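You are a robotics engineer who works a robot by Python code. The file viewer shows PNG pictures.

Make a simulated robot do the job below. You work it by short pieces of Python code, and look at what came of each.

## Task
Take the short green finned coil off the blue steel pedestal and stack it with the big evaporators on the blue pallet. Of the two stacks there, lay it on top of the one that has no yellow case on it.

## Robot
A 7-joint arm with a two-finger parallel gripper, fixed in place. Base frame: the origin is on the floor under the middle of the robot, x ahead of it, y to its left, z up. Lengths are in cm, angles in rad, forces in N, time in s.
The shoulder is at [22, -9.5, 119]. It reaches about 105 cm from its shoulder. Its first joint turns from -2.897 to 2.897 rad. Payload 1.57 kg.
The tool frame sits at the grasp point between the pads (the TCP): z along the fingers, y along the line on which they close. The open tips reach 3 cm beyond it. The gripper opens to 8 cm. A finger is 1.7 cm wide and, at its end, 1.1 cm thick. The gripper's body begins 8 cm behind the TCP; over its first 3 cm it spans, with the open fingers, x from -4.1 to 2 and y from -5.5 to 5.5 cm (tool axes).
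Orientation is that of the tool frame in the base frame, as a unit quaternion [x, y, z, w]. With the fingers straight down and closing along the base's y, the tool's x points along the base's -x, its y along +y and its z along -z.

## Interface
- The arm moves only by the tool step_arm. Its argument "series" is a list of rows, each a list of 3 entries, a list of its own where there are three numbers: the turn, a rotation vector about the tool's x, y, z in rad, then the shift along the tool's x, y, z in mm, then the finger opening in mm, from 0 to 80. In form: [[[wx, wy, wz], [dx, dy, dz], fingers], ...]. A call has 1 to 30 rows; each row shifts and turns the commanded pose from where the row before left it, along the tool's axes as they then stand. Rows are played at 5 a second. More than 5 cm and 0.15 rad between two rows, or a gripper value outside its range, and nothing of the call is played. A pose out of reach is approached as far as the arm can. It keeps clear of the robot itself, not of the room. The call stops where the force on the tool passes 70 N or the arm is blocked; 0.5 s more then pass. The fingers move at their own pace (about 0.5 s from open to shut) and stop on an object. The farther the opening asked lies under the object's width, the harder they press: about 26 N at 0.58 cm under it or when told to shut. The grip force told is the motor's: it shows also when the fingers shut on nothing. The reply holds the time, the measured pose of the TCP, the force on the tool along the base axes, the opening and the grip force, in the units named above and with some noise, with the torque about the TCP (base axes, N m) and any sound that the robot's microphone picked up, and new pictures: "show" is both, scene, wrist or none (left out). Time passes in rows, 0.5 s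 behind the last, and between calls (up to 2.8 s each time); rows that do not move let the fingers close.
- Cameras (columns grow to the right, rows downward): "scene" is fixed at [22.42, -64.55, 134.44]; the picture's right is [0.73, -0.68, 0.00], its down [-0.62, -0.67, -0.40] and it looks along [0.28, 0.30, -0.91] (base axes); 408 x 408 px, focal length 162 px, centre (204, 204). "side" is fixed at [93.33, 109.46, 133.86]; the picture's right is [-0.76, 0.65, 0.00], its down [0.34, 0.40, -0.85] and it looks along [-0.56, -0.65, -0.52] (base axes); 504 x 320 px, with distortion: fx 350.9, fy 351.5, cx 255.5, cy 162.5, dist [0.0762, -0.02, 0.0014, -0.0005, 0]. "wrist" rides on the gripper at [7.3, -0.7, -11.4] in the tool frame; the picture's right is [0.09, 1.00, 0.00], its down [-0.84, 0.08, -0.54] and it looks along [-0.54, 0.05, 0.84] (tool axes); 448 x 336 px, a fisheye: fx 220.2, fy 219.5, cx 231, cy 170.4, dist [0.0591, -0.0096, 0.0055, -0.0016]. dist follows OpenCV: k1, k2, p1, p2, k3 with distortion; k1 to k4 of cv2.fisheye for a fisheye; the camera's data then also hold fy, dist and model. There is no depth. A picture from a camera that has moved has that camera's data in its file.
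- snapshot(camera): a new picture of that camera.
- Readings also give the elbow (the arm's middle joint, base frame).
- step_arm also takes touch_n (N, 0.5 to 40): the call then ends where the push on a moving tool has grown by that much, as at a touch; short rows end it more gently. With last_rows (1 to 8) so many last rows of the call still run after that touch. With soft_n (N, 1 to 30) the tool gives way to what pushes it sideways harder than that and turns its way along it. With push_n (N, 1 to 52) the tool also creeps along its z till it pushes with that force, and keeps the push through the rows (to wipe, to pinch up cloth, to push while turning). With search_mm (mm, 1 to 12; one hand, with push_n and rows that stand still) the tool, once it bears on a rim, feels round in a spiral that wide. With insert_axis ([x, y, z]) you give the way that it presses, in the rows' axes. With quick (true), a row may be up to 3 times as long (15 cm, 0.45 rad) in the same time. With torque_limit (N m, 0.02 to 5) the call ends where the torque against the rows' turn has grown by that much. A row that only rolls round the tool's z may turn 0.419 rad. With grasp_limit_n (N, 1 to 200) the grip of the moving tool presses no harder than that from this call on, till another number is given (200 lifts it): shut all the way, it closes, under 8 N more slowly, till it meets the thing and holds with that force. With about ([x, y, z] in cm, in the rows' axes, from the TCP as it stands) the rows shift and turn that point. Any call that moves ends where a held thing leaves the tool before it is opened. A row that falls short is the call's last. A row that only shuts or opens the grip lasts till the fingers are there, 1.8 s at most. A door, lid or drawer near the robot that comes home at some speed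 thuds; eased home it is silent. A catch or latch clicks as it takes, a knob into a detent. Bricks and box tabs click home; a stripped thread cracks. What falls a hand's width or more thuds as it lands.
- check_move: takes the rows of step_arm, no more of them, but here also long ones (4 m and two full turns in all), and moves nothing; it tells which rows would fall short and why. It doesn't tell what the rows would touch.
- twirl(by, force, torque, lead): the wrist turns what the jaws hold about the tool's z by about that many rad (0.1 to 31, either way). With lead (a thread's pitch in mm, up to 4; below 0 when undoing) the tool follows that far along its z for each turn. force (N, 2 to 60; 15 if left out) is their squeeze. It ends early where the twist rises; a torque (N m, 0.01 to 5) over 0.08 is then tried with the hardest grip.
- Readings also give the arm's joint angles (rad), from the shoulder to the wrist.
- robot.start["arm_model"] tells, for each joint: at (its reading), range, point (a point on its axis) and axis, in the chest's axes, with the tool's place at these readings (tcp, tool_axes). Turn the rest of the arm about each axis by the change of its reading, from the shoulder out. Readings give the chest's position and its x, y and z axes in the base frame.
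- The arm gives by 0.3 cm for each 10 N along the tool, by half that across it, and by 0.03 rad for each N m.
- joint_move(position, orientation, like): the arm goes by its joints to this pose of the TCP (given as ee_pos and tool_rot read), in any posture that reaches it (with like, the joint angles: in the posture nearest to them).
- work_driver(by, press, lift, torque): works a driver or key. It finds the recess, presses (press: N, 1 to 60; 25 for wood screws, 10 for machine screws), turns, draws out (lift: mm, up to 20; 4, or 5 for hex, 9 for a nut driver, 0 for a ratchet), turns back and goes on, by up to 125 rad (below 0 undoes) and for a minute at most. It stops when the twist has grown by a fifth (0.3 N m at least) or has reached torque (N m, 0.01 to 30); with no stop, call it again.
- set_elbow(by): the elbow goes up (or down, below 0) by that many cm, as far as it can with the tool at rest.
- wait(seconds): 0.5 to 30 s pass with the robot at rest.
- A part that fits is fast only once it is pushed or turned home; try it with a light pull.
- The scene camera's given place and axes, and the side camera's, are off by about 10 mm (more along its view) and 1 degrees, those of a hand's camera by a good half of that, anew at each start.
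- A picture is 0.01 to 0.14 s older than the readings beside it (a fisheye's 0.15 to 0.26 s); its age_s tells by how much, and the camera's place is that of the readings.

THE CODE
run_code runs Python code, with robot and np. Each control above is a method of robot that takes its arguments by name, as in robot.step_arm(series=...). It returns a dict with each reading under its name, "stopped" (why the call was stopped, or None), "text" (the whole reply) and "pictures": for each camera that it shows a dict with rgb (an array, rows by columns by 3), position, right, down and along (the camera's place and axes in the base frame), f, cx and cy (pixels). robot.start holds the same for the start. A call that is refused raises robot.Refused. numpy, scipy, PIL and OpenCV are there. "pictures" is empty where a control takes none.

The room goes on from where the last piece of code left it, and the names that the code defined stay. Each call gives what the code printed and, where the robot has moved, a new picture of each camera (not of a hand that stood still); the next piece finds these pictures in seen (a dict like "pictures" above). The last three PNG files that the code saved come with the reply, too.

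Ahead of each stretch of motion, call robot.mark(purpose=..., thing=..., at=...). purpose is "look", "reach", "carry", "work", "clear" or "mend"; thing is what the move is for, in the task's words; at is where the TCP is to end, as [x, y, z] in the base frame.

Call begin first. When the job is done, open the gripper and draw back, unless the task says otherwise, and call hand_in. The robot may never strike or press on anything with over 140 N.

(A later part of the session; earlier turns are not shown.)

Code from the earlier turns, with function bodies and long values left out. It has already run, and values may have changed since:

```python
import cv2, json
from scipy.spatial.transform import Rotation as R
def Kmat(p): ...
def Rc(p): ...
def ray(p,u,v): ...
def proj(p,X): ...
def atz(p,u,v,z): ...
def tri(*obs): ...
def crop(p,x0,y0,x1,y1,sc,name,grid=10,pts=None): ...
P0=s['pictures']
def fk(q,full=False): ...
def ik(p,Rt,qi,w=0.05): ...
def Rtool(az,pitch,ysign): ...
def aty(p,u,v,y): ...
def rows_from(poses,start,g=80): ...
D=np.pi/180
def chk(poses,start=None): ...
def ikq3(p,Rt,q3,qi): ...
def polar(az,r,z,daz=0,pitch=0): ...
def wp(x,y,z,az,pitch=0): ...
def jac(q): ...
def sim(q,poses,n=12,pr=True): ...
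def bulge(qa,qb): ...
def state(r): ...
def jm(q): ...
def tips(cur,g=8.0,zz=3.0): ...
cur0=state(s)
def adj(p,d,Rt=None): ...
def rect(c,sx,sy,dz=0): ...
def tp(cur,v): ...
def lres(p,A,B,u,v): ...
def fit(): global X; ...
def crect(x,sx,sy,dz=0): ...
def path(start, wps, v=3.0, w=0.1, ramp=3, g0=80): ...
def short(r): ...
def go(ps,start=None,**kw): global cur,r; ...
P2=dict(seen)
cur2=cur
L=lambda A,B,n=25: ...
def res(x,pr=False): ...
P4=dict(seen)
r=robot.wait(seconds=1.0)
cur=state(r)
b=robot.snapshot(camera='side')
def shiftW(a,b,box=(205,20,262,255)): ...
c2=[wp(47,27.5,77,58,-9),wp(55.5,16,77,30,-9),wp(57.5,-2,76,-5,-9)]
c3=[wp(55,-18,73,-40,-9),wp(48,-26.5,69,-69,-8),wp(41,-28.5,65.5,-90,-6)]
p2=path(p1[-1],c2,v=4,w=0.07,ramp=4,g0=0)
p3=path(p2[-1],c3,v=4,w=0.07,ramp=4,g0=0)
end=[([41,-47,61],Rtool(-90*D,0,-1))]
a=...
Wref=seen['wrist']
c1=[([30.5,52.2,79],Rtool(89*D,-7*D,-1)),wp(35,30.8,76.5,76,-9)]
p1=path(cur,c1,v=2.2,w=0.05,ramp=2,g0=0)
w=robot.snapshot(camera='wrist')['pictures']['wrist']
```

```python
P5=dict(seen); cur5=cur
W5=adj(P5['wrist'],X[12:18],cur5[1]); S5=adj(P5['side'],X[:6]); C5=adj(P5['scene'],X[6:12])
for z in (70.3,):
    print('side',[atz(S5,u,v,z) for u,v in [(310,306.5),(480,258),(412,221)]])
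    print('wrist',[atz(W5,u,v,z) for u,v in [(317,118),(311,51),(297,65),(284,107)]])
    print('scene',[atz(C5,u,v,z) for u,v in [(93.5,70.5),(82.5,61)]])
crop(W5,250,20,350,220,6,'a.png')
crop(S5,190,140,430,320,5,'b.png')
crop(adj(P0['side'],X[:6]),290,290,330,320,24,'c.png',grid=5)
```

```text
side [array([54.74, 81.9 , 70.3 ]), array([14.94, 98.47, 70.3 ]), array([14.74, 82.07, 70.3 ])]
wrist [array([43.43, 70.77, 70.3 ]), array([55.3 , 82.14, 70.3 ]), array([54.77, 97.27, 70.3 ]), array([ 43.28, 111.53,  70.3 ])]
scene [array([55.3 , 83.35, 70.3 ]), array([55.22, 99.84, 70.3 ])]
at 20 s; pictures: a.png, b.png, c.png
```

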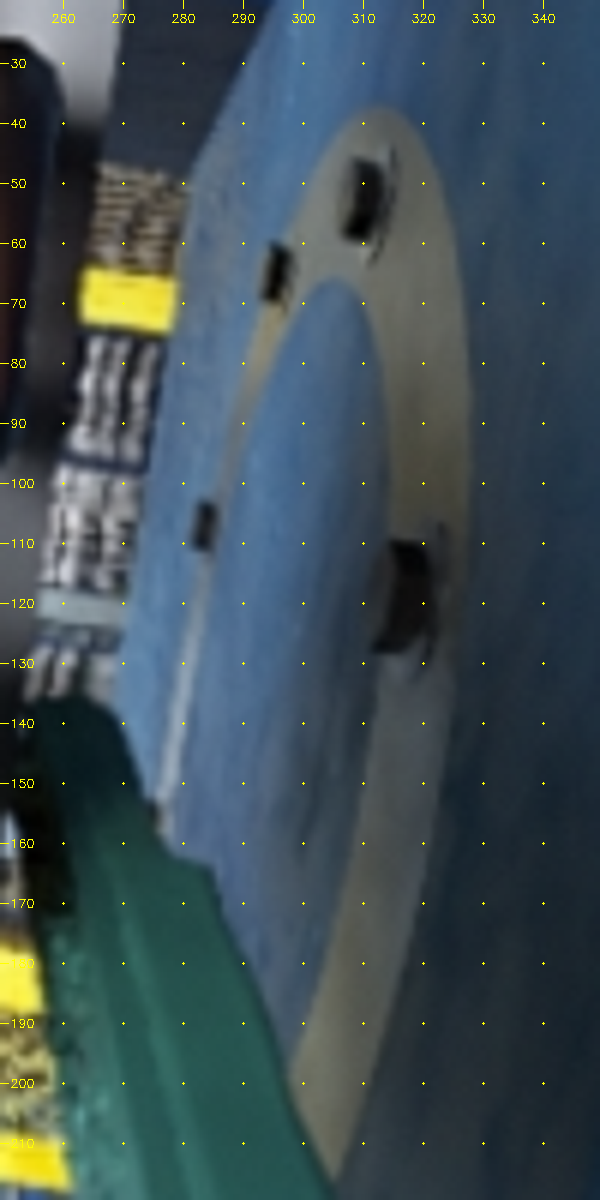

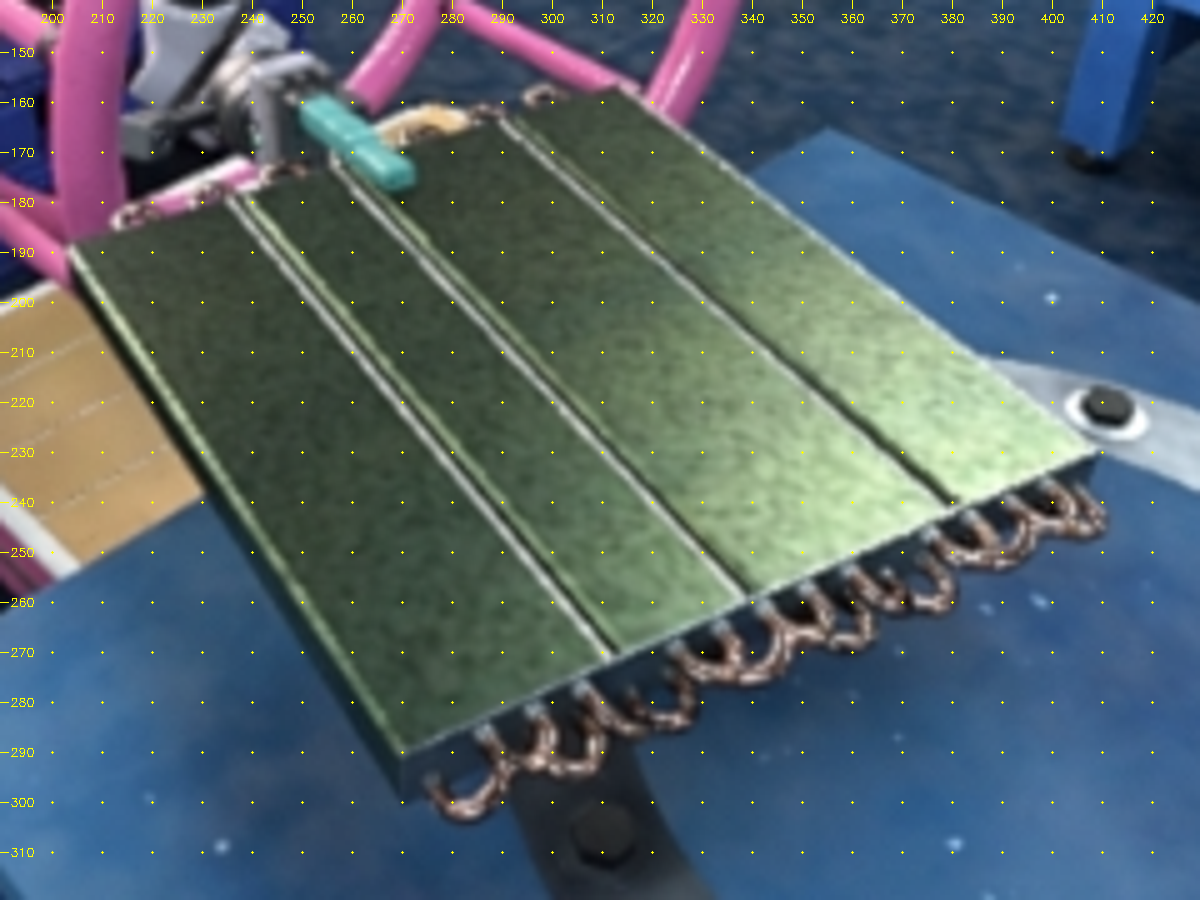

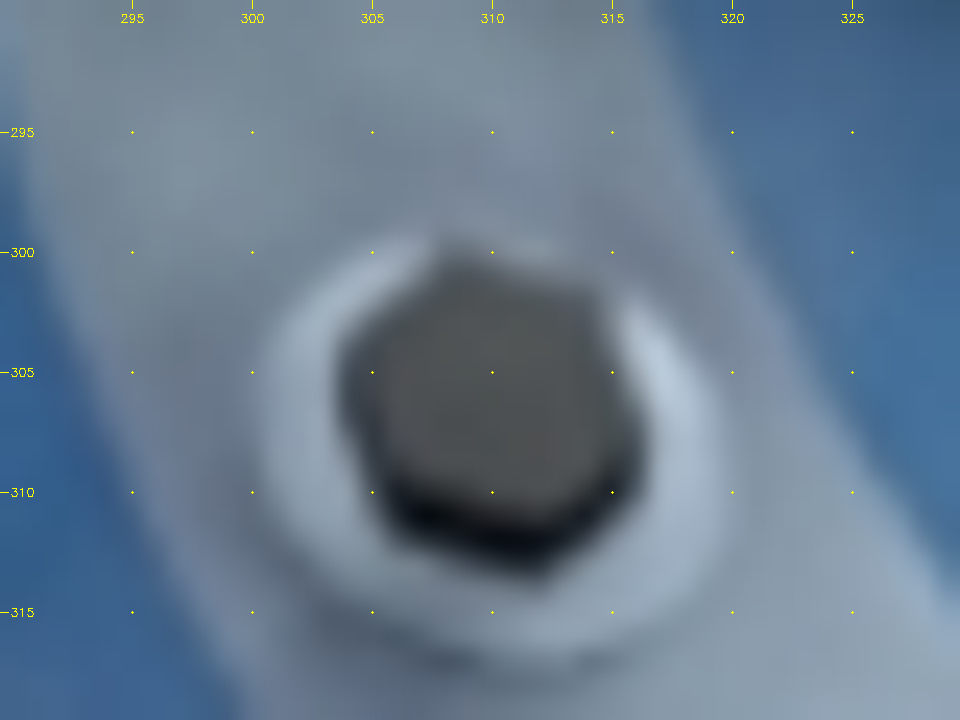

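```python
RP=R.from_euler('x',4.7*D).as_matrix()@Rtool(77*D,0,-1)
pS=np.array([39.3,49.0,70.95])
ps=path(cur,[([39.5,49.3,74.0],Rtool(77*D,-8.5*D,-1)),(pS+[0,0,1.3],R.from_euler('x',7*D).as_matrix()@Rtool(77*D,0,-1)),(pS,RP)],v=1.0,w=0.018,ramp=4,g0=0); print(len(ps))
t=chk(ps)['text']; print(t)
if t.startswith('every'):
    robot.mark(purpose='mend',thing='short green finned coil',at=[float(v) for v in pS])
    go(ps)
```

```text
16
every row is in reach
{'stopped': None, 'clock': 24.2, 'ee_pos': [39.07, 49.4, 70.94], 'tool_rot': [-0.663, 0.081, -0.079, 0.74], 'force': [-2.0, -2.1, 0.8], 'moment': [-0.86, 0.17, -0.02], 'grip_width': 2.8, 'grasp_force': 25.9, 'joint angles': [-1.183, 1.754, 0.066, 1.576, 0.695, -2.354, -0.777], 'elbow': [37.41, 29.38, 107.21], "joints allow a turn about the tool's z of": [4.887, -2.618]}
at 24 s; pictures: scene, wrist, side
```

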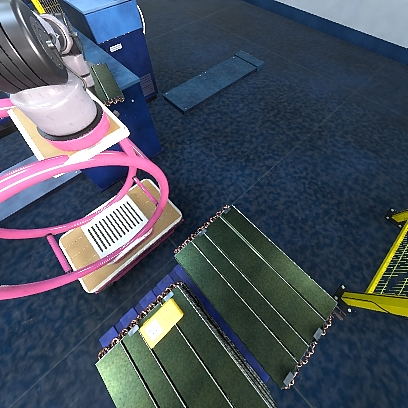

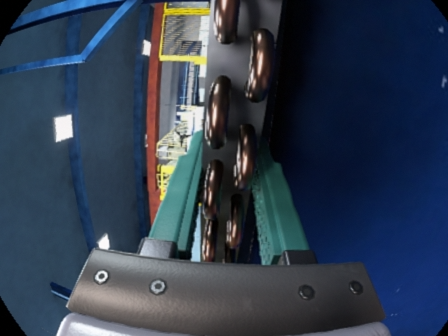

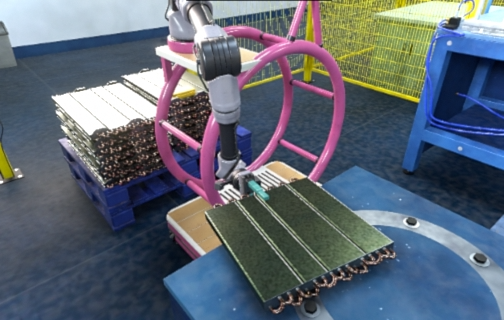

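```python
robot.mark(purpose='mend',thing='short green finned coil',at=[39.6,51.7,71.15])
rows=[[[0,0,0],[0,0,0],41]]+[[[0,0,0],[0,0,d],41] for d in (3,5,5,5,4,2)]
r=robot.step_arm(series=rows,touch_n=7); cur=state(r); print(short(r))
if r['stopped'] is None:
    r=robot.step_arm(series=[[[0,0,0],[0,0,0],0]]*3); cur=state(r); print(short(r))
```

```text
{'stopped': "stopped in row 1: the force on the tool changed by as much as was asked; the commanded pose now lies on the row's line, as far along as the tool got", 'clock': 25.5, 'ee_pos': [39.06, 49.38, 70.96], 'tool_rot': [-0.674, 0.084, -0.078, 0.73], 'force': [0.1, 0.2, 0.0], 'moment': [0.01, -0.06, -0.04], 'grip_width': 4.12, 'grasp_force': 0.0, 'joint angles': [-1.197, 1.737, 0.054, 1.6, 0.689, -2.316, -0.785], 'elbow': [37.25, 29.84, 107.89], "joints allow a turn about the tool's z of": [4.887, -2.618], 'stopped in row 1': "the force on the tool changed by as much as was asked; the commanded pose now lies on the row's line, as far along as the tool got"}
at 25 s; pictures: scene, wrist, side
```

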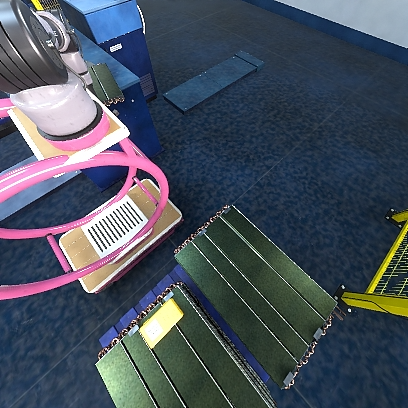

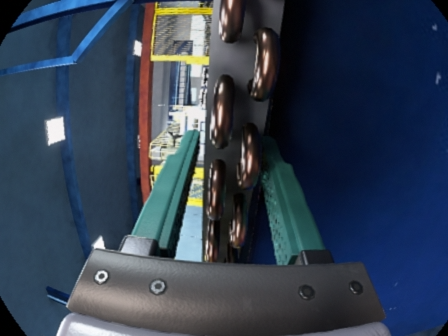

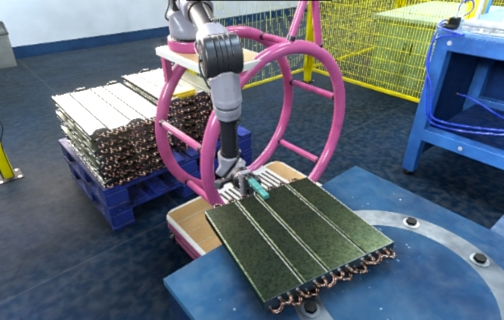

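```python
print(cur[1][:,2],np.degrees(np.arcsin(cur[1][2,2])))
pG=cur[0]+2.4*RP[:,2]; 
ps=[(cur[0]+(pG-cur[0])*t,RP,41) for t in (0.15,0.35,0.55,0.75,0.92,1)]
go(ps,touch_n=6)
if r['stopped'] is None:
    r=robot.step_arm(series=[[[0,0,0],[0,0,0],0]]*3); cur=state(r); print(short(r))
```

```text
[0.23 0.97 0.08] 4.452205563801346
{'stopped': None, 'clock': 27.6, 'ee_pos': [39.65, 51.54, 71.04], 'tool_rot': [-0.675, 0.084, -0.078, 0.729], 'force': [-0.2, -0.9, -0.2], 'moment': [0.03, 0.03, -0.04], 'grip_width': 4.12, 'grasp_force': 0.0, 'joint angles': [-1.229, 1.73, 0.03, 1.548, 0.674, -2.229, -0.805], 'elbow': [36.19, 30.63, 108.05], "joints allow a turn about the tool's z of": [4.887, -2.618]}
{'stopped': None, 'clock': 28.8, 'ee_pos': [39.7, 51.57, 71.08], 'tool_rot': [-0.674, 0.085, -0.078, 0.729], 'force': [-0.1, -1.2, 1.2], 'mean force': [-0.06, -0.51, 1.78], 'moment': [0.46, -0.09, -0.16], 'grip_width': 2.72, 'grasp_force': 26.2, 'joint angles': [-1.23, 1.728, 0.028, 1.55, 0.674, -2.227, -0.805], 'elbow': [35.9, 30.32, 108.15], "joints allow a turn about the tool's z of": [4.887, -2.618]}
at 29 s; pictures: scene, wrist, side
```

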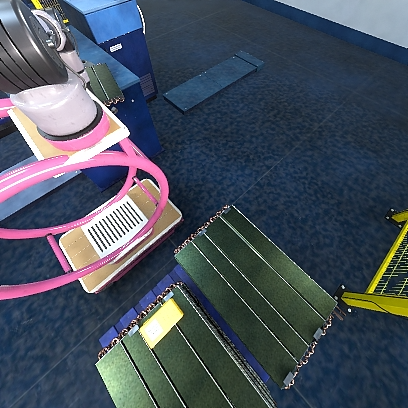

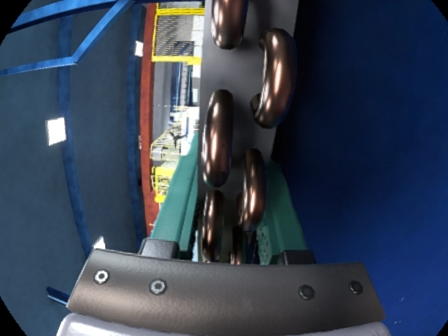

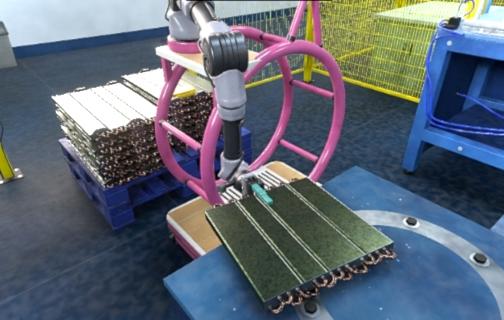

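```python
P6=dict(seen); cur6=cur
c1=[([40.2,51.6,75],Rtool(76.5*D,-5*D,-1)),wp(40,29.8,76,70,-5)]
p1=path(cur,c1,v=1.6,w=0.04,ramp=3,g0=0); print(len(p1))
t=chk(p1)['text']; print(t)
if t.startswith('every'):
    robot.mark(purpose='carry',thing='short green finned coil',at=[40,-48,61])
    go(p1)
```

```text
11
every row is in reach
{'stopped': None, 'clock': 32.3, 'ee_pos': [47.61, 50.9, 77.9], 'tool_rot': [-0.665, 0.117, -0.128, 0.727], 'force': [0.7, -0.3, -11.8], 'moment': [-1.41, 0.5, -0.02], 'grip_width': 2.72, 'grasp_force': 26.0, 'joint angles': [-1.14, 1.576, 0.003, 1.679, 0.702, -2.217, -0.796], 'elbow': [40.24, 30.11, 114.95], "joints allow a turn about the tool's z of": [5.061, -2.793]}
at 32 s; pictures: scene, wrist, side
```

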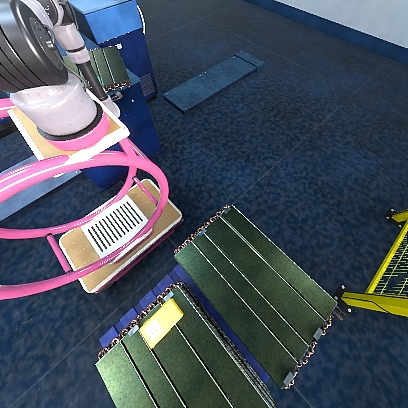

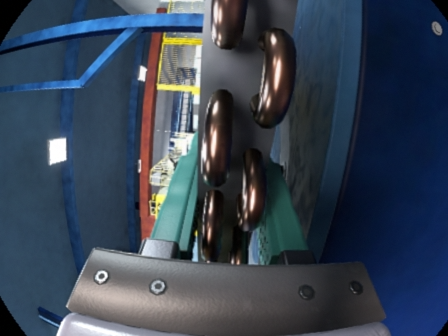

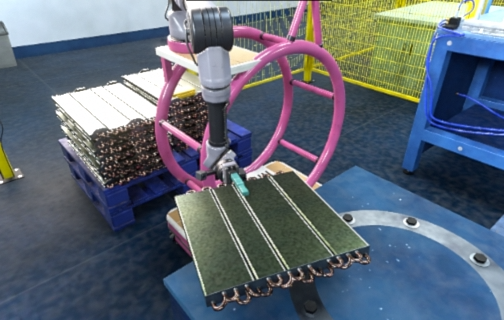

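```python
Wref=seen['wrist']; print(shiftW(P6['wrist'],Wref,(205,20,275,255)))
c2=[wp(50,25.5,75.5,50,-4),wp(57.5,13,75,22,-3),wp(59,-4,74,-12,-3)]
c3=[wp(55.5,-18.5,71.5,-44,-3),wp(48,-25.5,68.5,-71,-2),wp(39.5,-26.5,65.5,-90,0)]
end=[([39.5,-47.5,61.3],Rtool(-90*D,2*D,-1)),([42,-45,61.3],Rtool(-102*D,2*D,-1)),([43,-37.5,61.5],Rtool(-116*D,4*D,-1)),([40.5,-37.5,62.8],Rtool(-116*D,25*D,-1)),([39.5,-48,62.3],Rtool(-108*D,25*D,-1)),([38,-57,61.3],Rtool(-100*D,25*D,-1))]
p2=path(cur,c2,v=4,w=0.07,ramp=4,g0=0); p3=path(p2[-1],c3,v=4,w=0.07,ramp=4,g0=0); print(len(p2),len(p3))
print(chk(c2+c3+end)['text'])
_=sim(r['joint angles'],c2+c3+end)
```

```text
(0.9219927288275658, array([-0.46, -0.9 ], dtype=float32))
25 24
would fall short: row 7 (row 7: the arm would meet the robot's body; short by 0.4 cm and 0.0 rad; another posture of the arm reaches the last pose)
[64.43 42.69 77.07] [-0.95  1.59 -0.06  1.62  0.8  -2.11 -0.79]
[78.33 21.42 76.18] [-0.65  1.6  -0.08  1.68  1.02 -2.16 -0.71]
[80.98 -8.67 75.18] [-0.3   1.64 -0.13  1.76  1.33 -2.24 -0.52]
[ 71.66 -34.11  72.68] [ 0.01  1.73 -0.21  1.75  1.53 -2.13 -0.45]
[ 55.32 -46.76  69.29] [ 0.23  1.82 -0.22  1.75  1.7  -2.01 -0.42]
[ 39.5 -49.   65.5] [ 0.38  1.94 -0.22  1.75  1.82 -1.91 -0.36]
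[ 39.5 -47.5  61.3] [ 0.39  2.01 -0.18  1.66  1.81 -1.91 -0.4 ]
[ 42.  -45.   61.3] [ 0.41  1.95 -0.06  1.58  1.98 -1.9  -0.57]
[ 43.  -37.5  61.5] [ 0.37  1.91  0.1   1.55  2.24 -1.92 -0.63]
[ 40.5 -37.5  62.8] [ 0.6   1.74  0.18  1.88  1.82 -1.69 -0.6 ]
[ 39.5 -48.   62.3] [ 0.75  1.72  0.05  1.84  1.52 -1.65 -0.71]
[ 38.  -57.   61.3] [ 0.87  1.72 -0.07  1.76  1.23 -1.57 -0.8 ]
at 32 s; pictures: scene, wrist, side
```

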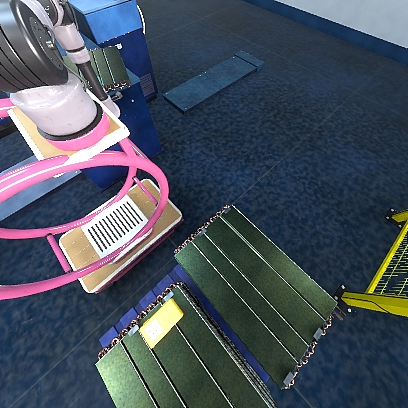

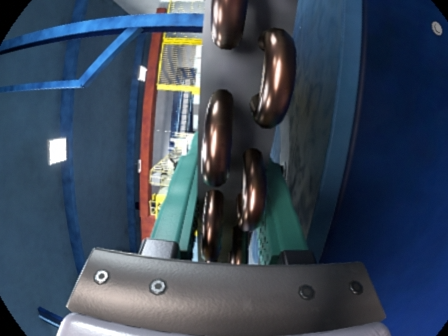

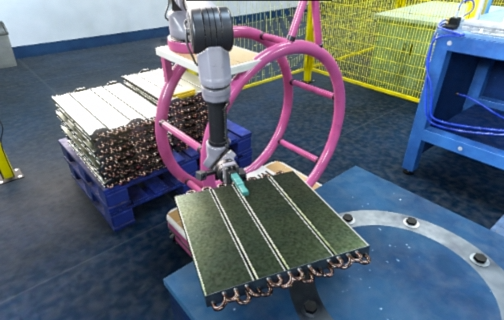

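```python
c3=[wp(55.5,-18.5,71.5,-44,-3),wp(49,-25,68.5,-71,-2),([40.3,-48.7,65],Rtool(-93*D,0,-1))]
end[0]=([40.3,-47.7,61.3],Rtool(-93*D,2*D,-1))
t=chk(p2[1::2]+c3+end)['text']; print(t)
if t.startswith('every'):
    robot.mark(purpose='carry',thing='short green finned coil',at=[40.3,-47.7,61.3])
    go(p2)
    if r['stopped'] is None and r['grip_width']<2.9:
        p3=path(cur,c3,v=4,w=0.07,ramp=4,g0=0); go(p3)
```

```text
every row is in reach
{'stopped': None, 'clock': 37.9, 'ee_pos': [81.33, -8.6, 74.75], 'tool_rot': [0.432, -0.542, 0.555, -0.46], 'force': [0.4, 0.3, -12.2], 'moment': [0.29, 1.59, 0.03], 'grip_width': 2.71, 'grasp_force': 26.7, 'joint angles': [-0.326, 1.642, -0.159, 1.761, 1.323, -2.187, -0.51], 'elbow': [62.7, 3.69, 111.88], "joints allow a turn about the tool's z of": [4.887, -2.618]}
{'stopped': None, 'clock': 43.9, 'ee_pos': [40.48, -48.85, 65.62], 'tool_rot': [-0.026, -0.704, 0.709, 0.013], 'force': [-0.5, -0.1, -11.7], 'moment': [1.56, -0.09, -0.03], 'grip_width': 2.71, 'grasp_force': 25.8, 'joint angles': [0.375, 1.918, -0.197, 1.737, 1.866, -1.876, -0.405], 'elbow': [58.27, -24.57, 100.32], "joints allow a turn about the tool's z of": [3.491, -2.967]}
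at 44 s; pictures: scene, wrist, side
```

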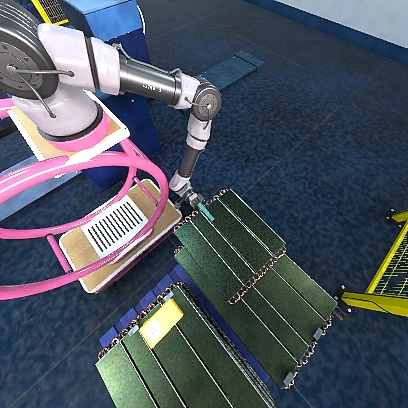

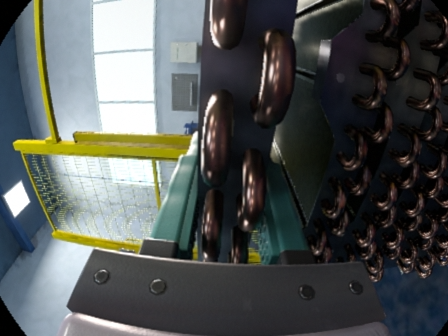

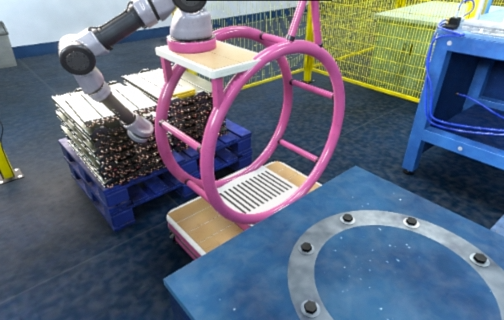

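```python
P7=dict(seen); cur7=cur
W7=adj(P7['wrist'],X[12:18],cur7[1]); C7=adj(P7['scene'],X[6:12]); W0=adj(P0['wrist'],X[12:18],cur0[1])
def gam(p,g=0.55):
    q=dict(p); q['rgb']=(255*(p['rgb']/255.)**g).astype(np.uint8); return q
st=X[29:35]
crop(gam(W7),260,0,420,270,5,'a.png',pts=proj(W7,L(rect(st,1,1),rect(st,-1,1),39)))
crop(C7,160,170,300,315,8,'b.png',pts=proj(C7,[tp(cur,[a*16.85,-1.4,b]) for a in (1,-1) for b in (-3.6,30.3)]+[tp(cur,[0,-2.4,3])]))
print([atz(W0,u,v,59.7) for u,v in [(206.5,23.3),(214,23.5),(204.7,40.8),(212.5,41.3),(201.3,94.5),(200.3,110),(207.5,110.3)]])
```

```text
[array([ 32.18, -52.13,  59.7 ]), array([ 32.13, -50.47,  59.7 ]), array([ 36.2 , -52.27,  59.7 ]), array([ 36.21, -50.51,  59.7 ]), array([ 49.04, -52.41,  59.7 ]), array([ 53.04, -52.51,  59.7 ]), array([ 52.99, -50.7 ,  59.7 ])]
at 44 s; pictures: a.png, b.png
```

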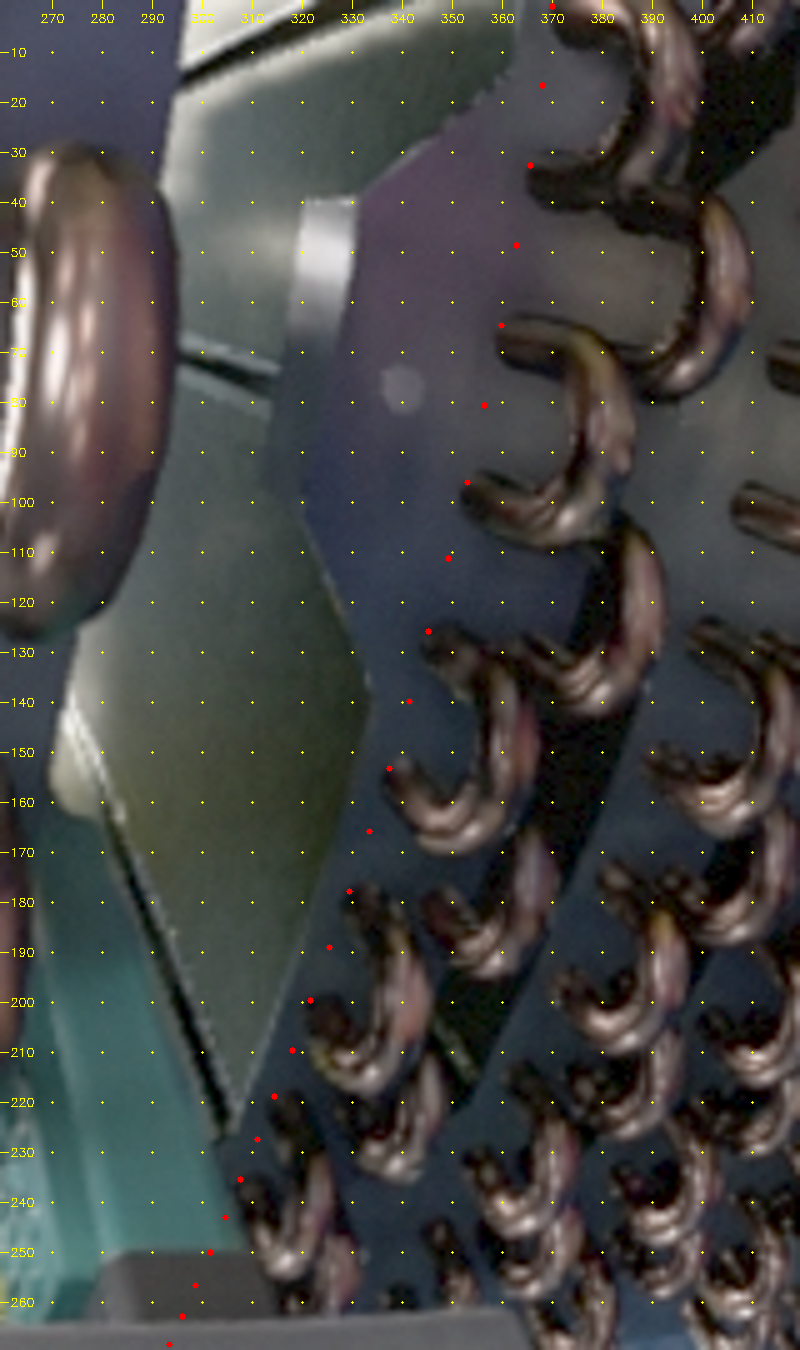

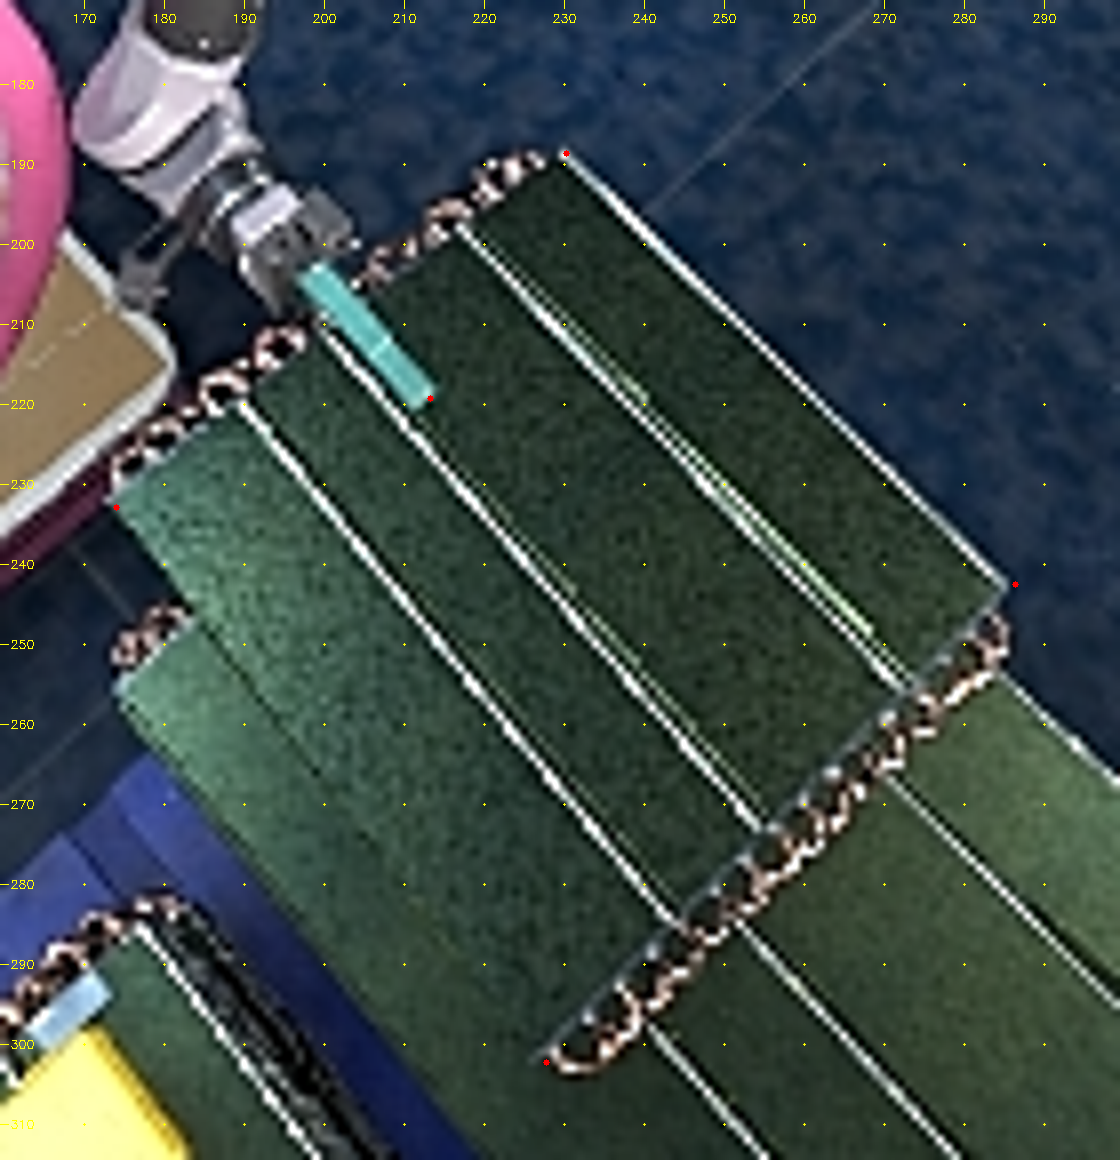

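```python
for a,b in [((214,23.5),(331,39.5)),((206.5,23.3),(320,39.5)),((212.5,41.3),(320,101)),((204.7,40.8),(312.5,93))]:
    print(tri((W0,*a),(W7,*b)))
print('edge',[aty(W7,u,v,-50.4) for u,v in [(362.5,5),(333.5,139),(322,180),(308,220)]])
print('bend top',[aty(W7,u,v,-47.8) for u,v in [(373,85),(356,148)]])
print(np.degrees(np.arcsin(cur[1][2])),np.degrees(np.arctan2(cur[1][1,2],cur[1][0,2])))
```

```text
(array([ 32.3 , -50.44,  60.34]), [0.12, 0.12])
(array([ 32.3 , -52.06,  60.4 ]), [0.07, 0.07])
(array([ 36.22, -50.46,  60.34]), [0.01, 0.01])
(array([ 36.11, -52.22,  60.25]), [0.09, 0.09])
edge [array([ 29.83, -50.4 ,  58.61]), array([ 38.6, -50.4,  58.8]), array([ 41.84, -50.4 ,  58.75]), array([ 45.77, -50.4 ,  58.78])]
bend top [array([ 34.47, -47.8 ,  58.68]), array([ 38.07, -47.8 ,  58.65])]
[ -1.06 -88.87   0.38] -93.1655156387465
at 44 s; pictures: none, as the robot has not moved
```

```python
pD=np.array([40.4,-47.8,62.05]); RD=Rtool(-93*D,3.2*D,-1)
ps=path(cur,[(pD,RD)],v=0.5,w=0.02,ramp=2,g0=0); print(len(ps))
t=chk(ps)['text']; print(t)
if t.startswith('every'):
    robot.mark(purpose='carry',thing='short green finned coil',at=[float(v) for v in pD])
    go(ps,touch_n=15)
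```

```text
10
every row is in reach
{'stopped': None, 'clock': 46.6, 'ee_pos': [40.23, -47.86, 62.14], 'tool_rot': [0.015, 0.725, -0.688, -0.021], 'force': [-0.7, -0.1, -11.5], 'moment': [1.57, -0.06, 0.0], 'grip_width': 2.71, 'grasp_force': 25.9, 'joint angles': [0.4, 1.963, -0.164, 1.677, 1.817, -1.862, -0.464], 'elbow': [57.39, -25.31, 98.63], "joints allow a turn about the tool's z of": [3.491, -2.618]}
at 47 s; pictures: scene, wrist, side
```

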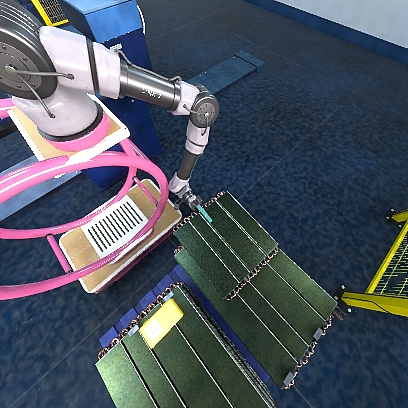

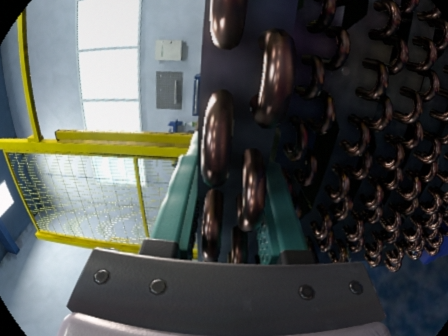

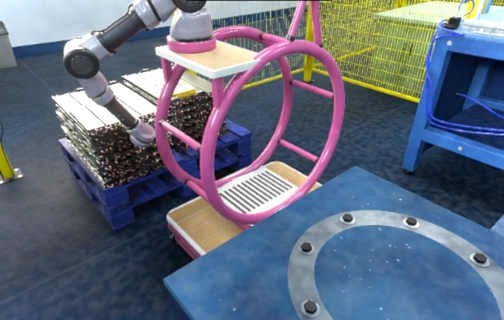

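```python
ps=[(cur[0]+[0,0,-0.13*i],cur[1],0) for i in range(1,11)]
go(ps,touch_n=8)
```

```text
{'stopped': "stopped in row 6: the force on the tool changed by as much as was asked; the commanded pose now lies on the row's line, as far along as the tool got", 'clock': 48.2, 'ee_pos': [40.22, -47.81, 61.67], 'tool_rot': [0.017, 0.719, -0.695, -0.02], 'force': [0.4, -0.8, -3.7], 'moment': [1.18, -0.17, 0.05], 'grip_width': 2.7, 'grasp_force': 25.7, 'joint angles': [0.393, 1.981, -0.169, 1.649, 1.838, -1.869, -0.463], 'elbow': [57.1, -24.58, 97.82], "joints allow a turn about the tool's z of": [3.491, -2.618], 'stopped in row 6': "the force on the tool changed by as much as was asked; the commanded pose now lies on the row's line, as far along as the tool got"}
at 48 s; pictures: scene, wrist, side
```

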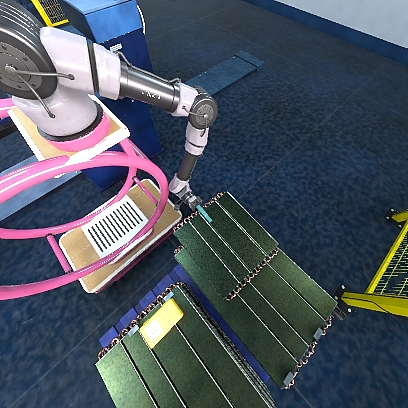

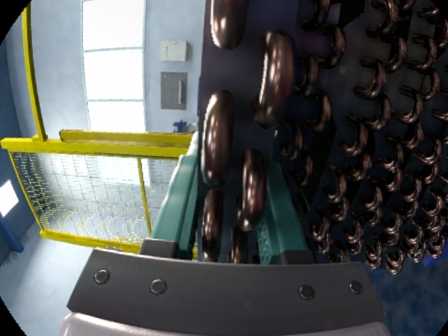

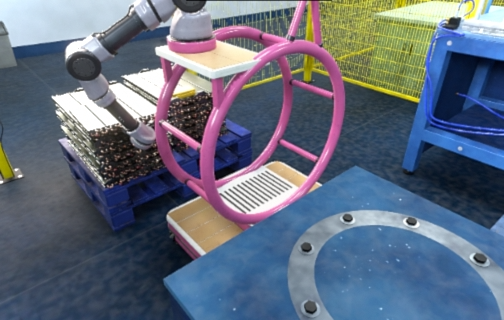

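```python
print(np.degrees(np.arcsin(cur[1][2])))
piv=tp(cur,[0,1.4,4.5]); ax=cur[1][:,0]
def rot_about(cur,piv,w): 
    M=R.from_rotvec(w).as_matrix(); return piv+M@(cur[0]-piv),M@cur[1]
ps=[rot_about(cur,piv,-ax*a*D)+(0,) for a in (0.5,1.1,1.7)]
print(ps[-1][0],np.degrees(np.arcsin(ps[-1][1][2])))
go(ps)
robot.mark(purpose='clear',thing='short green finned coil',at=[43,-37.5,62])
r=robot.step_arm(series=[[[0,0,0],[0,0,0],36]]*2); cur=state(r); print(short(r))
```

```text
[  0.29 -88.04  -1.94]
[ 40.22 -47.86  61.8 ] [  0.29 -86.35  -3.64]
{'stopped': None, 'clock': 49.1, 'ee_pos': [40.39, -47.91, 61.8], 'tool_rot': [0.016, 0.727, -0.686, -0.019], 'force': [0.3, 0.2, -2.2], 'moment': [1.19, -0.18, 0.06], 'grip_width': 2.7, 'grasp_force': 25.9, 'joint angles': [0.401, 1.965, -0.166, 1.672, 1.805, -1.852, -0.466], 'elbow': [57.58, -25.3, 98.68], "joints allow a turn about the tool's z of": [3.491, -2.618]}
{'stopped': None, 'clock': 51.0, 'ee_pos': [40.39, -47.79, 61.67], 'tool_rot': [0.017, 0.732, -0.681, -0.02], 'force': [-0.1, 0.3, 0.2], 'mean force': [0.34, -0.18, -0.13], 'moment': [-0.03, 0.01, 0.01], 'grip_width': 3.59, 'grasp_force': 0.0, 'joint angles': [0.403, 1.962, -0.162, 1.677, 1.791, -1.84, -0.475], 'elbow': [57.29, -25.47, 98.89], "joints allow a turn about the tool's z of": [3.491, -2.618]}
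at 51 s; pictures: scene, wrist, side
```

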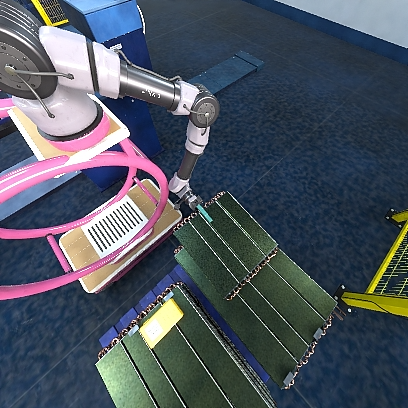

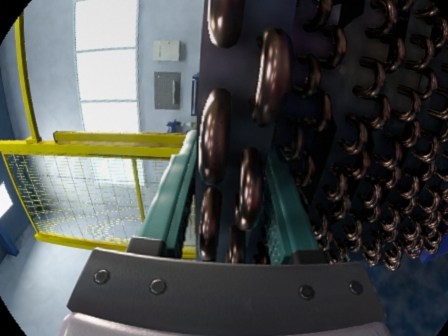

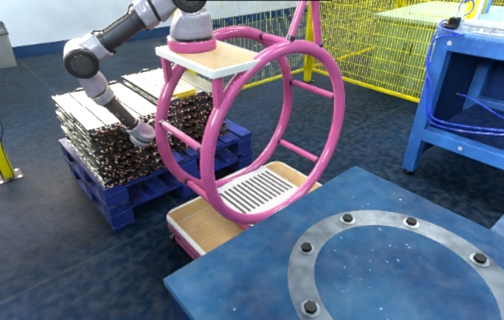

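```python
P8=dict(seen); cur8=cur
W2=adj(P2['wrist'],X[12:18],cur2[1]); W8=adj(P8['wrist'],X[12:18],cur8[1]); C8=adj(P8['scene'],X[6:12])
print('upper roots',[aty(W2,u,v,50.3) for u,v in [(219,69.5),(213,144.5),(209,200)]])
print('lower roots',[aty(W2,u,v,50.4) for u,v in [(252,29),(240,111.5),(232,177)]])
RC=R.from_euler('x',3.55*D).as_matrix()@Rtool(-93*D,0,-1); coil=(np.array([40.39,-47.85,61.8]),RC)
def bendpts(xc,yc,zap=-5.9,rad=1.2):
    return [tp(coil,[xc+rad*np.cos(a),yc,zap+rad-rad*np.sin(a)]) for a in np.linspace(0,np.pi,7)]+[tp(coil,[xc+sg*rad,yc,-3.6]) for sg in (1,-1)]
pts=sum([bendpts(x,-0.65) for x in (0,4.8,9.6)],[])+sum([bendpts(x,0.65) for x in (2.4,7.2)],[])
crop(gam(W8),150,0,330,270,5,'a.png',pts=proj(W8,pts))
crop(C8,160,170,300,315,8,'b.png',pts=proj(C8,[tp(coil,[a*16.85,-1.4,b]) for a in (1,-1) for b in (-3.6,30.3)]))
```

```text
upper roots [array([35.24, 50.3 , 71.46]), array([30.91, 50.3 , 71.49]), array([26.59, 50.3 , 71.55])]
lower roots [array([37.45, 50.4 , 70.04]), array([33.07, 50.4 , 70.15]), array([28.7 , 50.4 , 70.16])]
at 51 s; pictures: a.png, b.png
```

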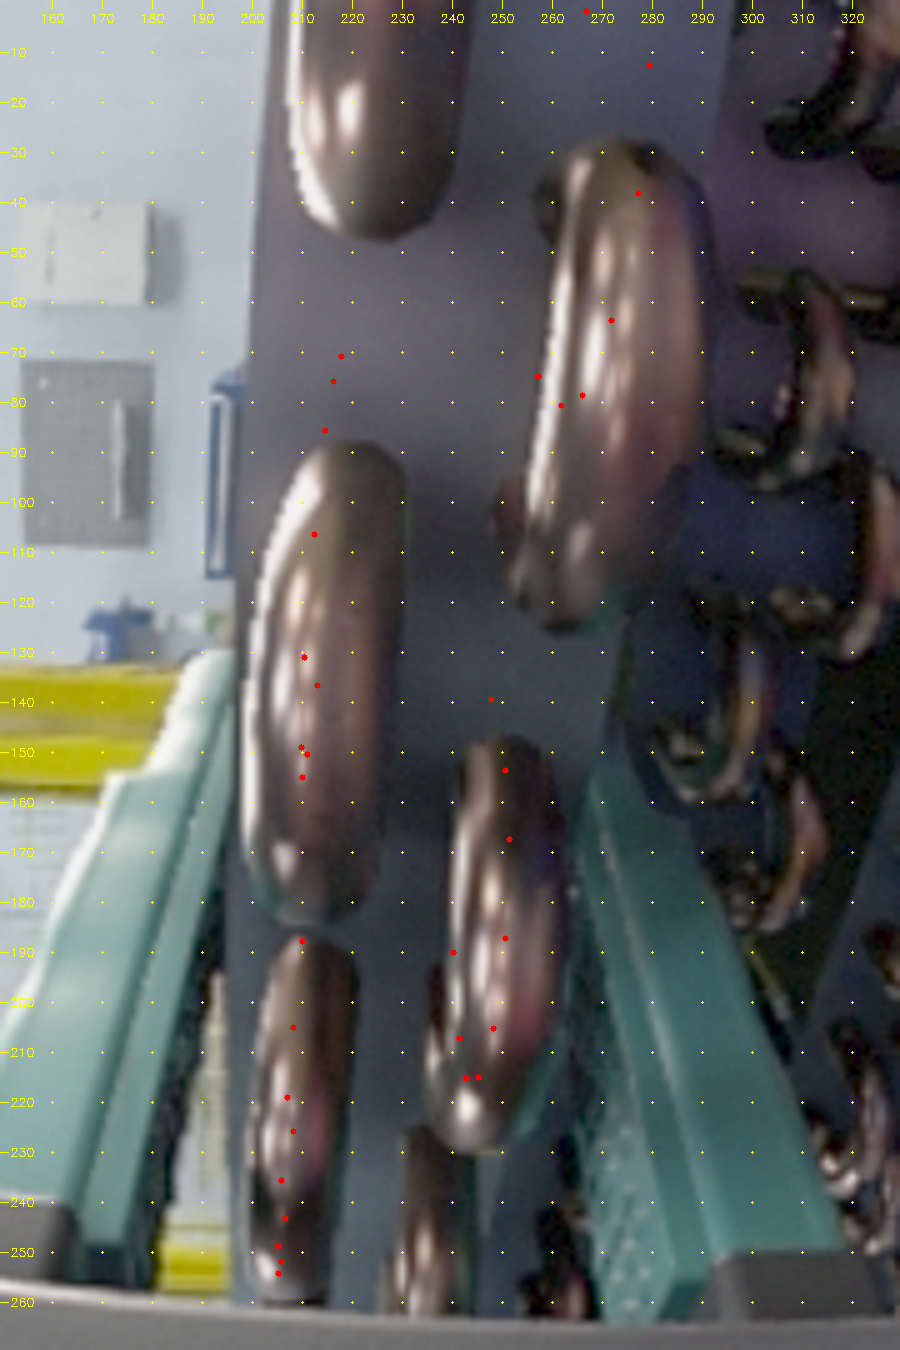

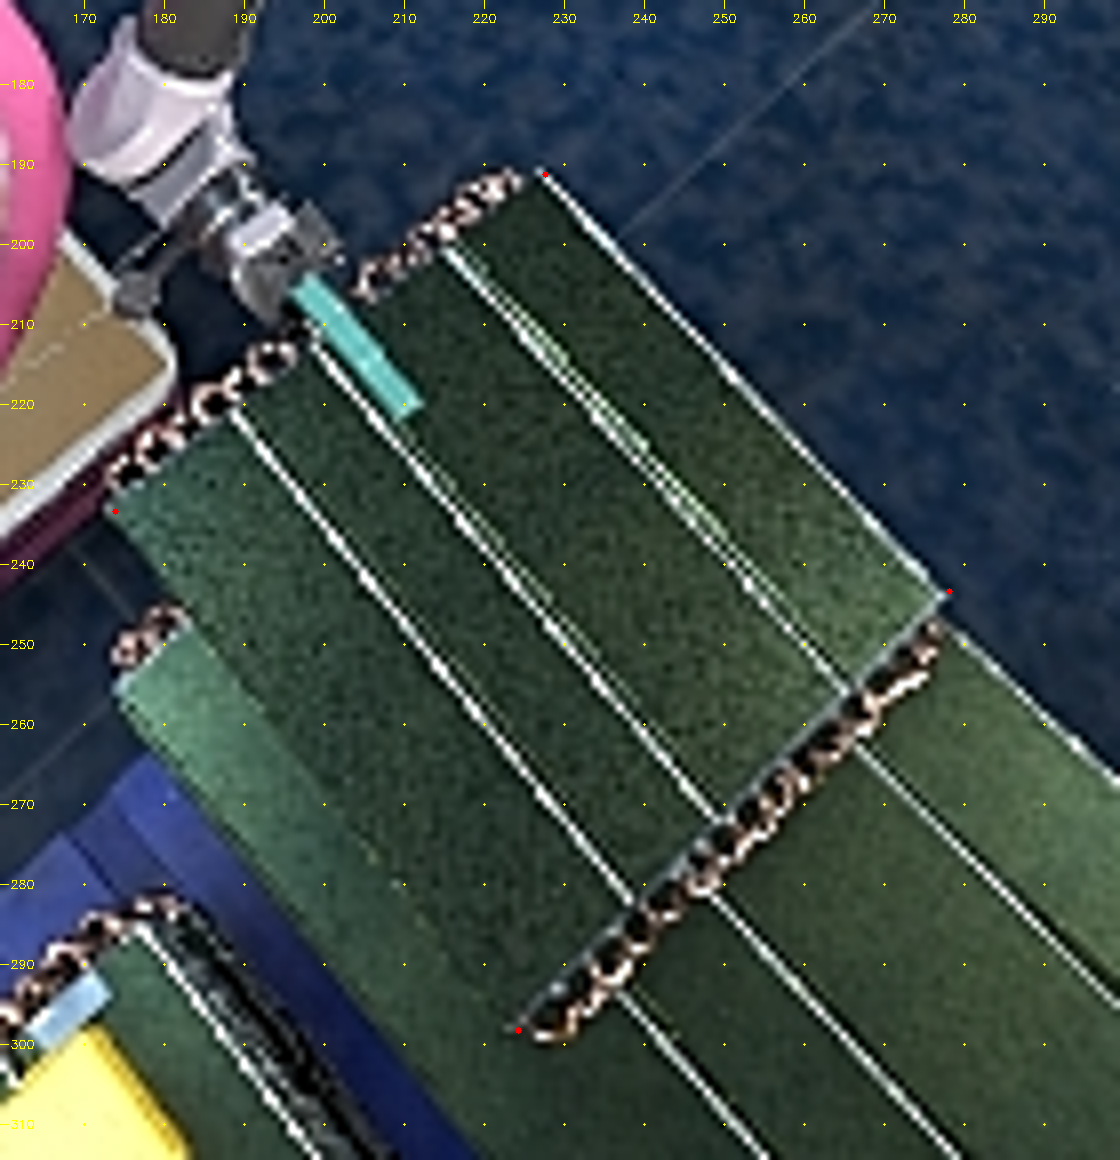

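```python
def tipp(p,az,pitch,g):
    Rt=Rtool(az*D,pitch*D,-1); return (np.array(p,float)-3*Rt[:,2],Rt,g)
def inpl(x,y,az,g,ex=0):
    return (np.array([x,y,61.75+0.062*(y+47.85)]),R.from_euler('x',3.7*D).as_matrix()@Rtool(az*D,ex*D,-1),g)
out=[inpl(41.6,-45.0,-100,37),inpl(42.6,-41,-108,46,3),tipp([41.4,-39.9,62.6],-112,16,46)]
push1=[tipp([41.15,-41.7,62.7],-110,18,0),tipp([41.0,-47,62.3],-104,19,0),tipp([40.6,-50,61.8],-101,20,0),tipp([39.7,-54,60.6],-98,20,0)]
push2=[tipp([38.2,-58.5,60.5],-95,20,0)]
po=path(cur,out,v=1.5,w=0.06,ramp=2,g0=36); print(len(po))
for a in po: print(a[0],tp(a,[0,0,3]),round(a[2]))
print(chk(po+push1+push2)['text'])
def simpush(ps,c=13.,cm=None,th=-3*D,cp=None):
    cm=np.array(tp(coil,[0,0,13.3])[:2] if cm is None else cm); cp=np.array([41.15,-41.7]) if cp is None else np.array(cp)
    T=np.array([tp(a,[0,0,3])[:2] for a in ps]); T=np.vstack([cp,T[T[:,1]<cp[1]]])
    for a,b in zip(T[:-1],T[1:]):
        for k in range(10):
            d=(b-a)/10; rr=cp-cm; n=np.array([-rr[1],rr[0]])
            v=np.linalg.solve(np.eye(2)+np.outer(n,n)/c**2,d); th+=n@v/c**2; cm=cm+v; cp=cp+d
    return cm,th/D
print(simpush(path(out[-1],push1,v=1,g0=0)),simpush(path(out[-1],push1+push2,v=1,g0=0)))
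```

```text
10
[ 40.61 -47.35  61.72] [ 40.4  -50.34  61.5 ] 36
[ 41.03 -46.47  61.8 ] [ 40.7  -49.45  61.6 ] 36
[ 41.56 -45.11  61.92] [ 41.06 -48.06  61.73] 37
[ 42.03 -43.72  62.  ] [ 41.36 -46.63  61.8 ] 40
[ 42.43 -42.3   62.07] [ 41.62 -45.18  61.82] 43
[ 42.6  -40.85  62.19] [ 41.66 -43.68  61.84] 46
[ 42.59 -39.51  62.48] [ 41.59 -42.29  61.98] 46
[ 42.56 -38.34  62.9 ] [ 41.52 -41.07  62.24] 46
[ 42.51 -37.6   63.24] [ 41.45 -40.29  62.47] 46
[ 42.48 -37.23  63.43] [ 41.4 -39.9  62.6] 46
every row is in reach
(array([ 38.59, -73.43]), np.float64(-1.985023207713073)) (array([ 38.01, -77.96]), np.float64(0.7367438803790436))
at 51 s; pictures: scene, wrist, side
```

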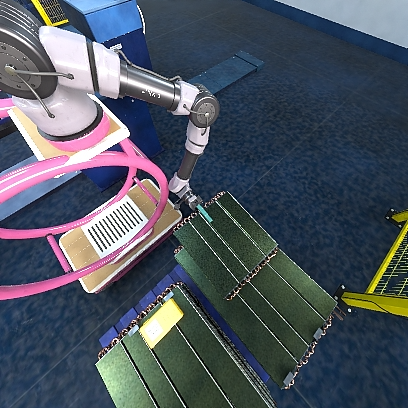

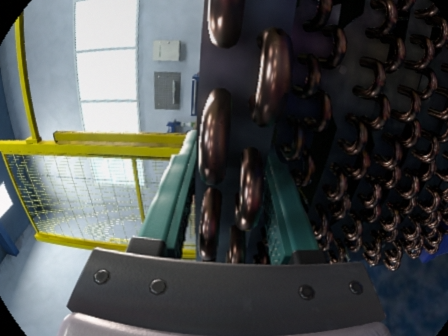

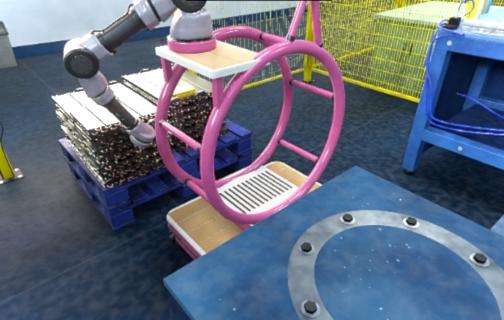

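```python
robot.mark(purpose='clear',thing='short green finned coil',at=[float(v) for v in po[-1][0]])
go(po); print(tp(cur,[0,0,3]))
```

```text
{'stopped': None, 'clock': 53.3, 'ee_pos': [42.38, -37.29, 63.6], 'tool_rot': [0.152, 0.785, -0.59, -0.115], 'force': [-0.7, -0.8, -0.3], 'moment': [-0.02, 0.02, -0.04], 'grip_width': 4.6, 'grasp_force': 0.1, 'joint angles': [0.438, 1.778, 0.122, 1.803, 1.972, -1.754, -0.595], 'elbow': [59.89, -26.85, 106.25], "joints allow a turn about the tool's z of": [4.538, -2.618]}
[ 41.3  -39.96  62.77]
at 53 s; pictures: scene, wrist, side
```

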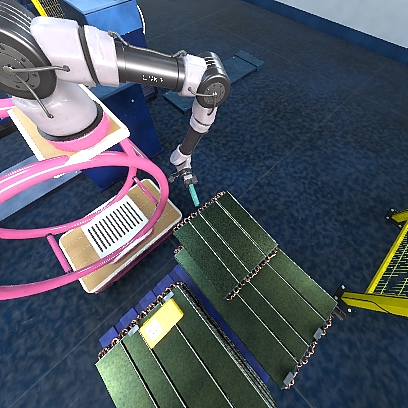

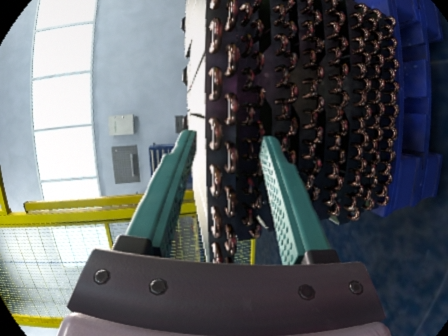

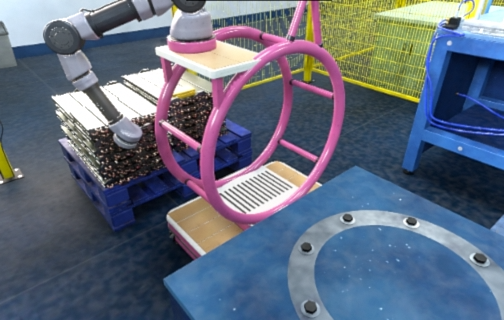

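```python
P9=dict(seen); cur9=cur
W9=adj(P9['wrist'],X[12:18],cur9[1])
pts=sum([bendpts(x-0.45,-0.68,-5.7,1.08) for x in (-4.33,0,4.33)],[])+sum([bendpts(x-0.45,0.68,-5.7,1.08) for x in (-2.16,2.16)],[])
crop(gam(W9),160,70,300,220,8,'a.png',pts=proj(W9,pts))
```

```text
at 53 s; pictures: a.png
```

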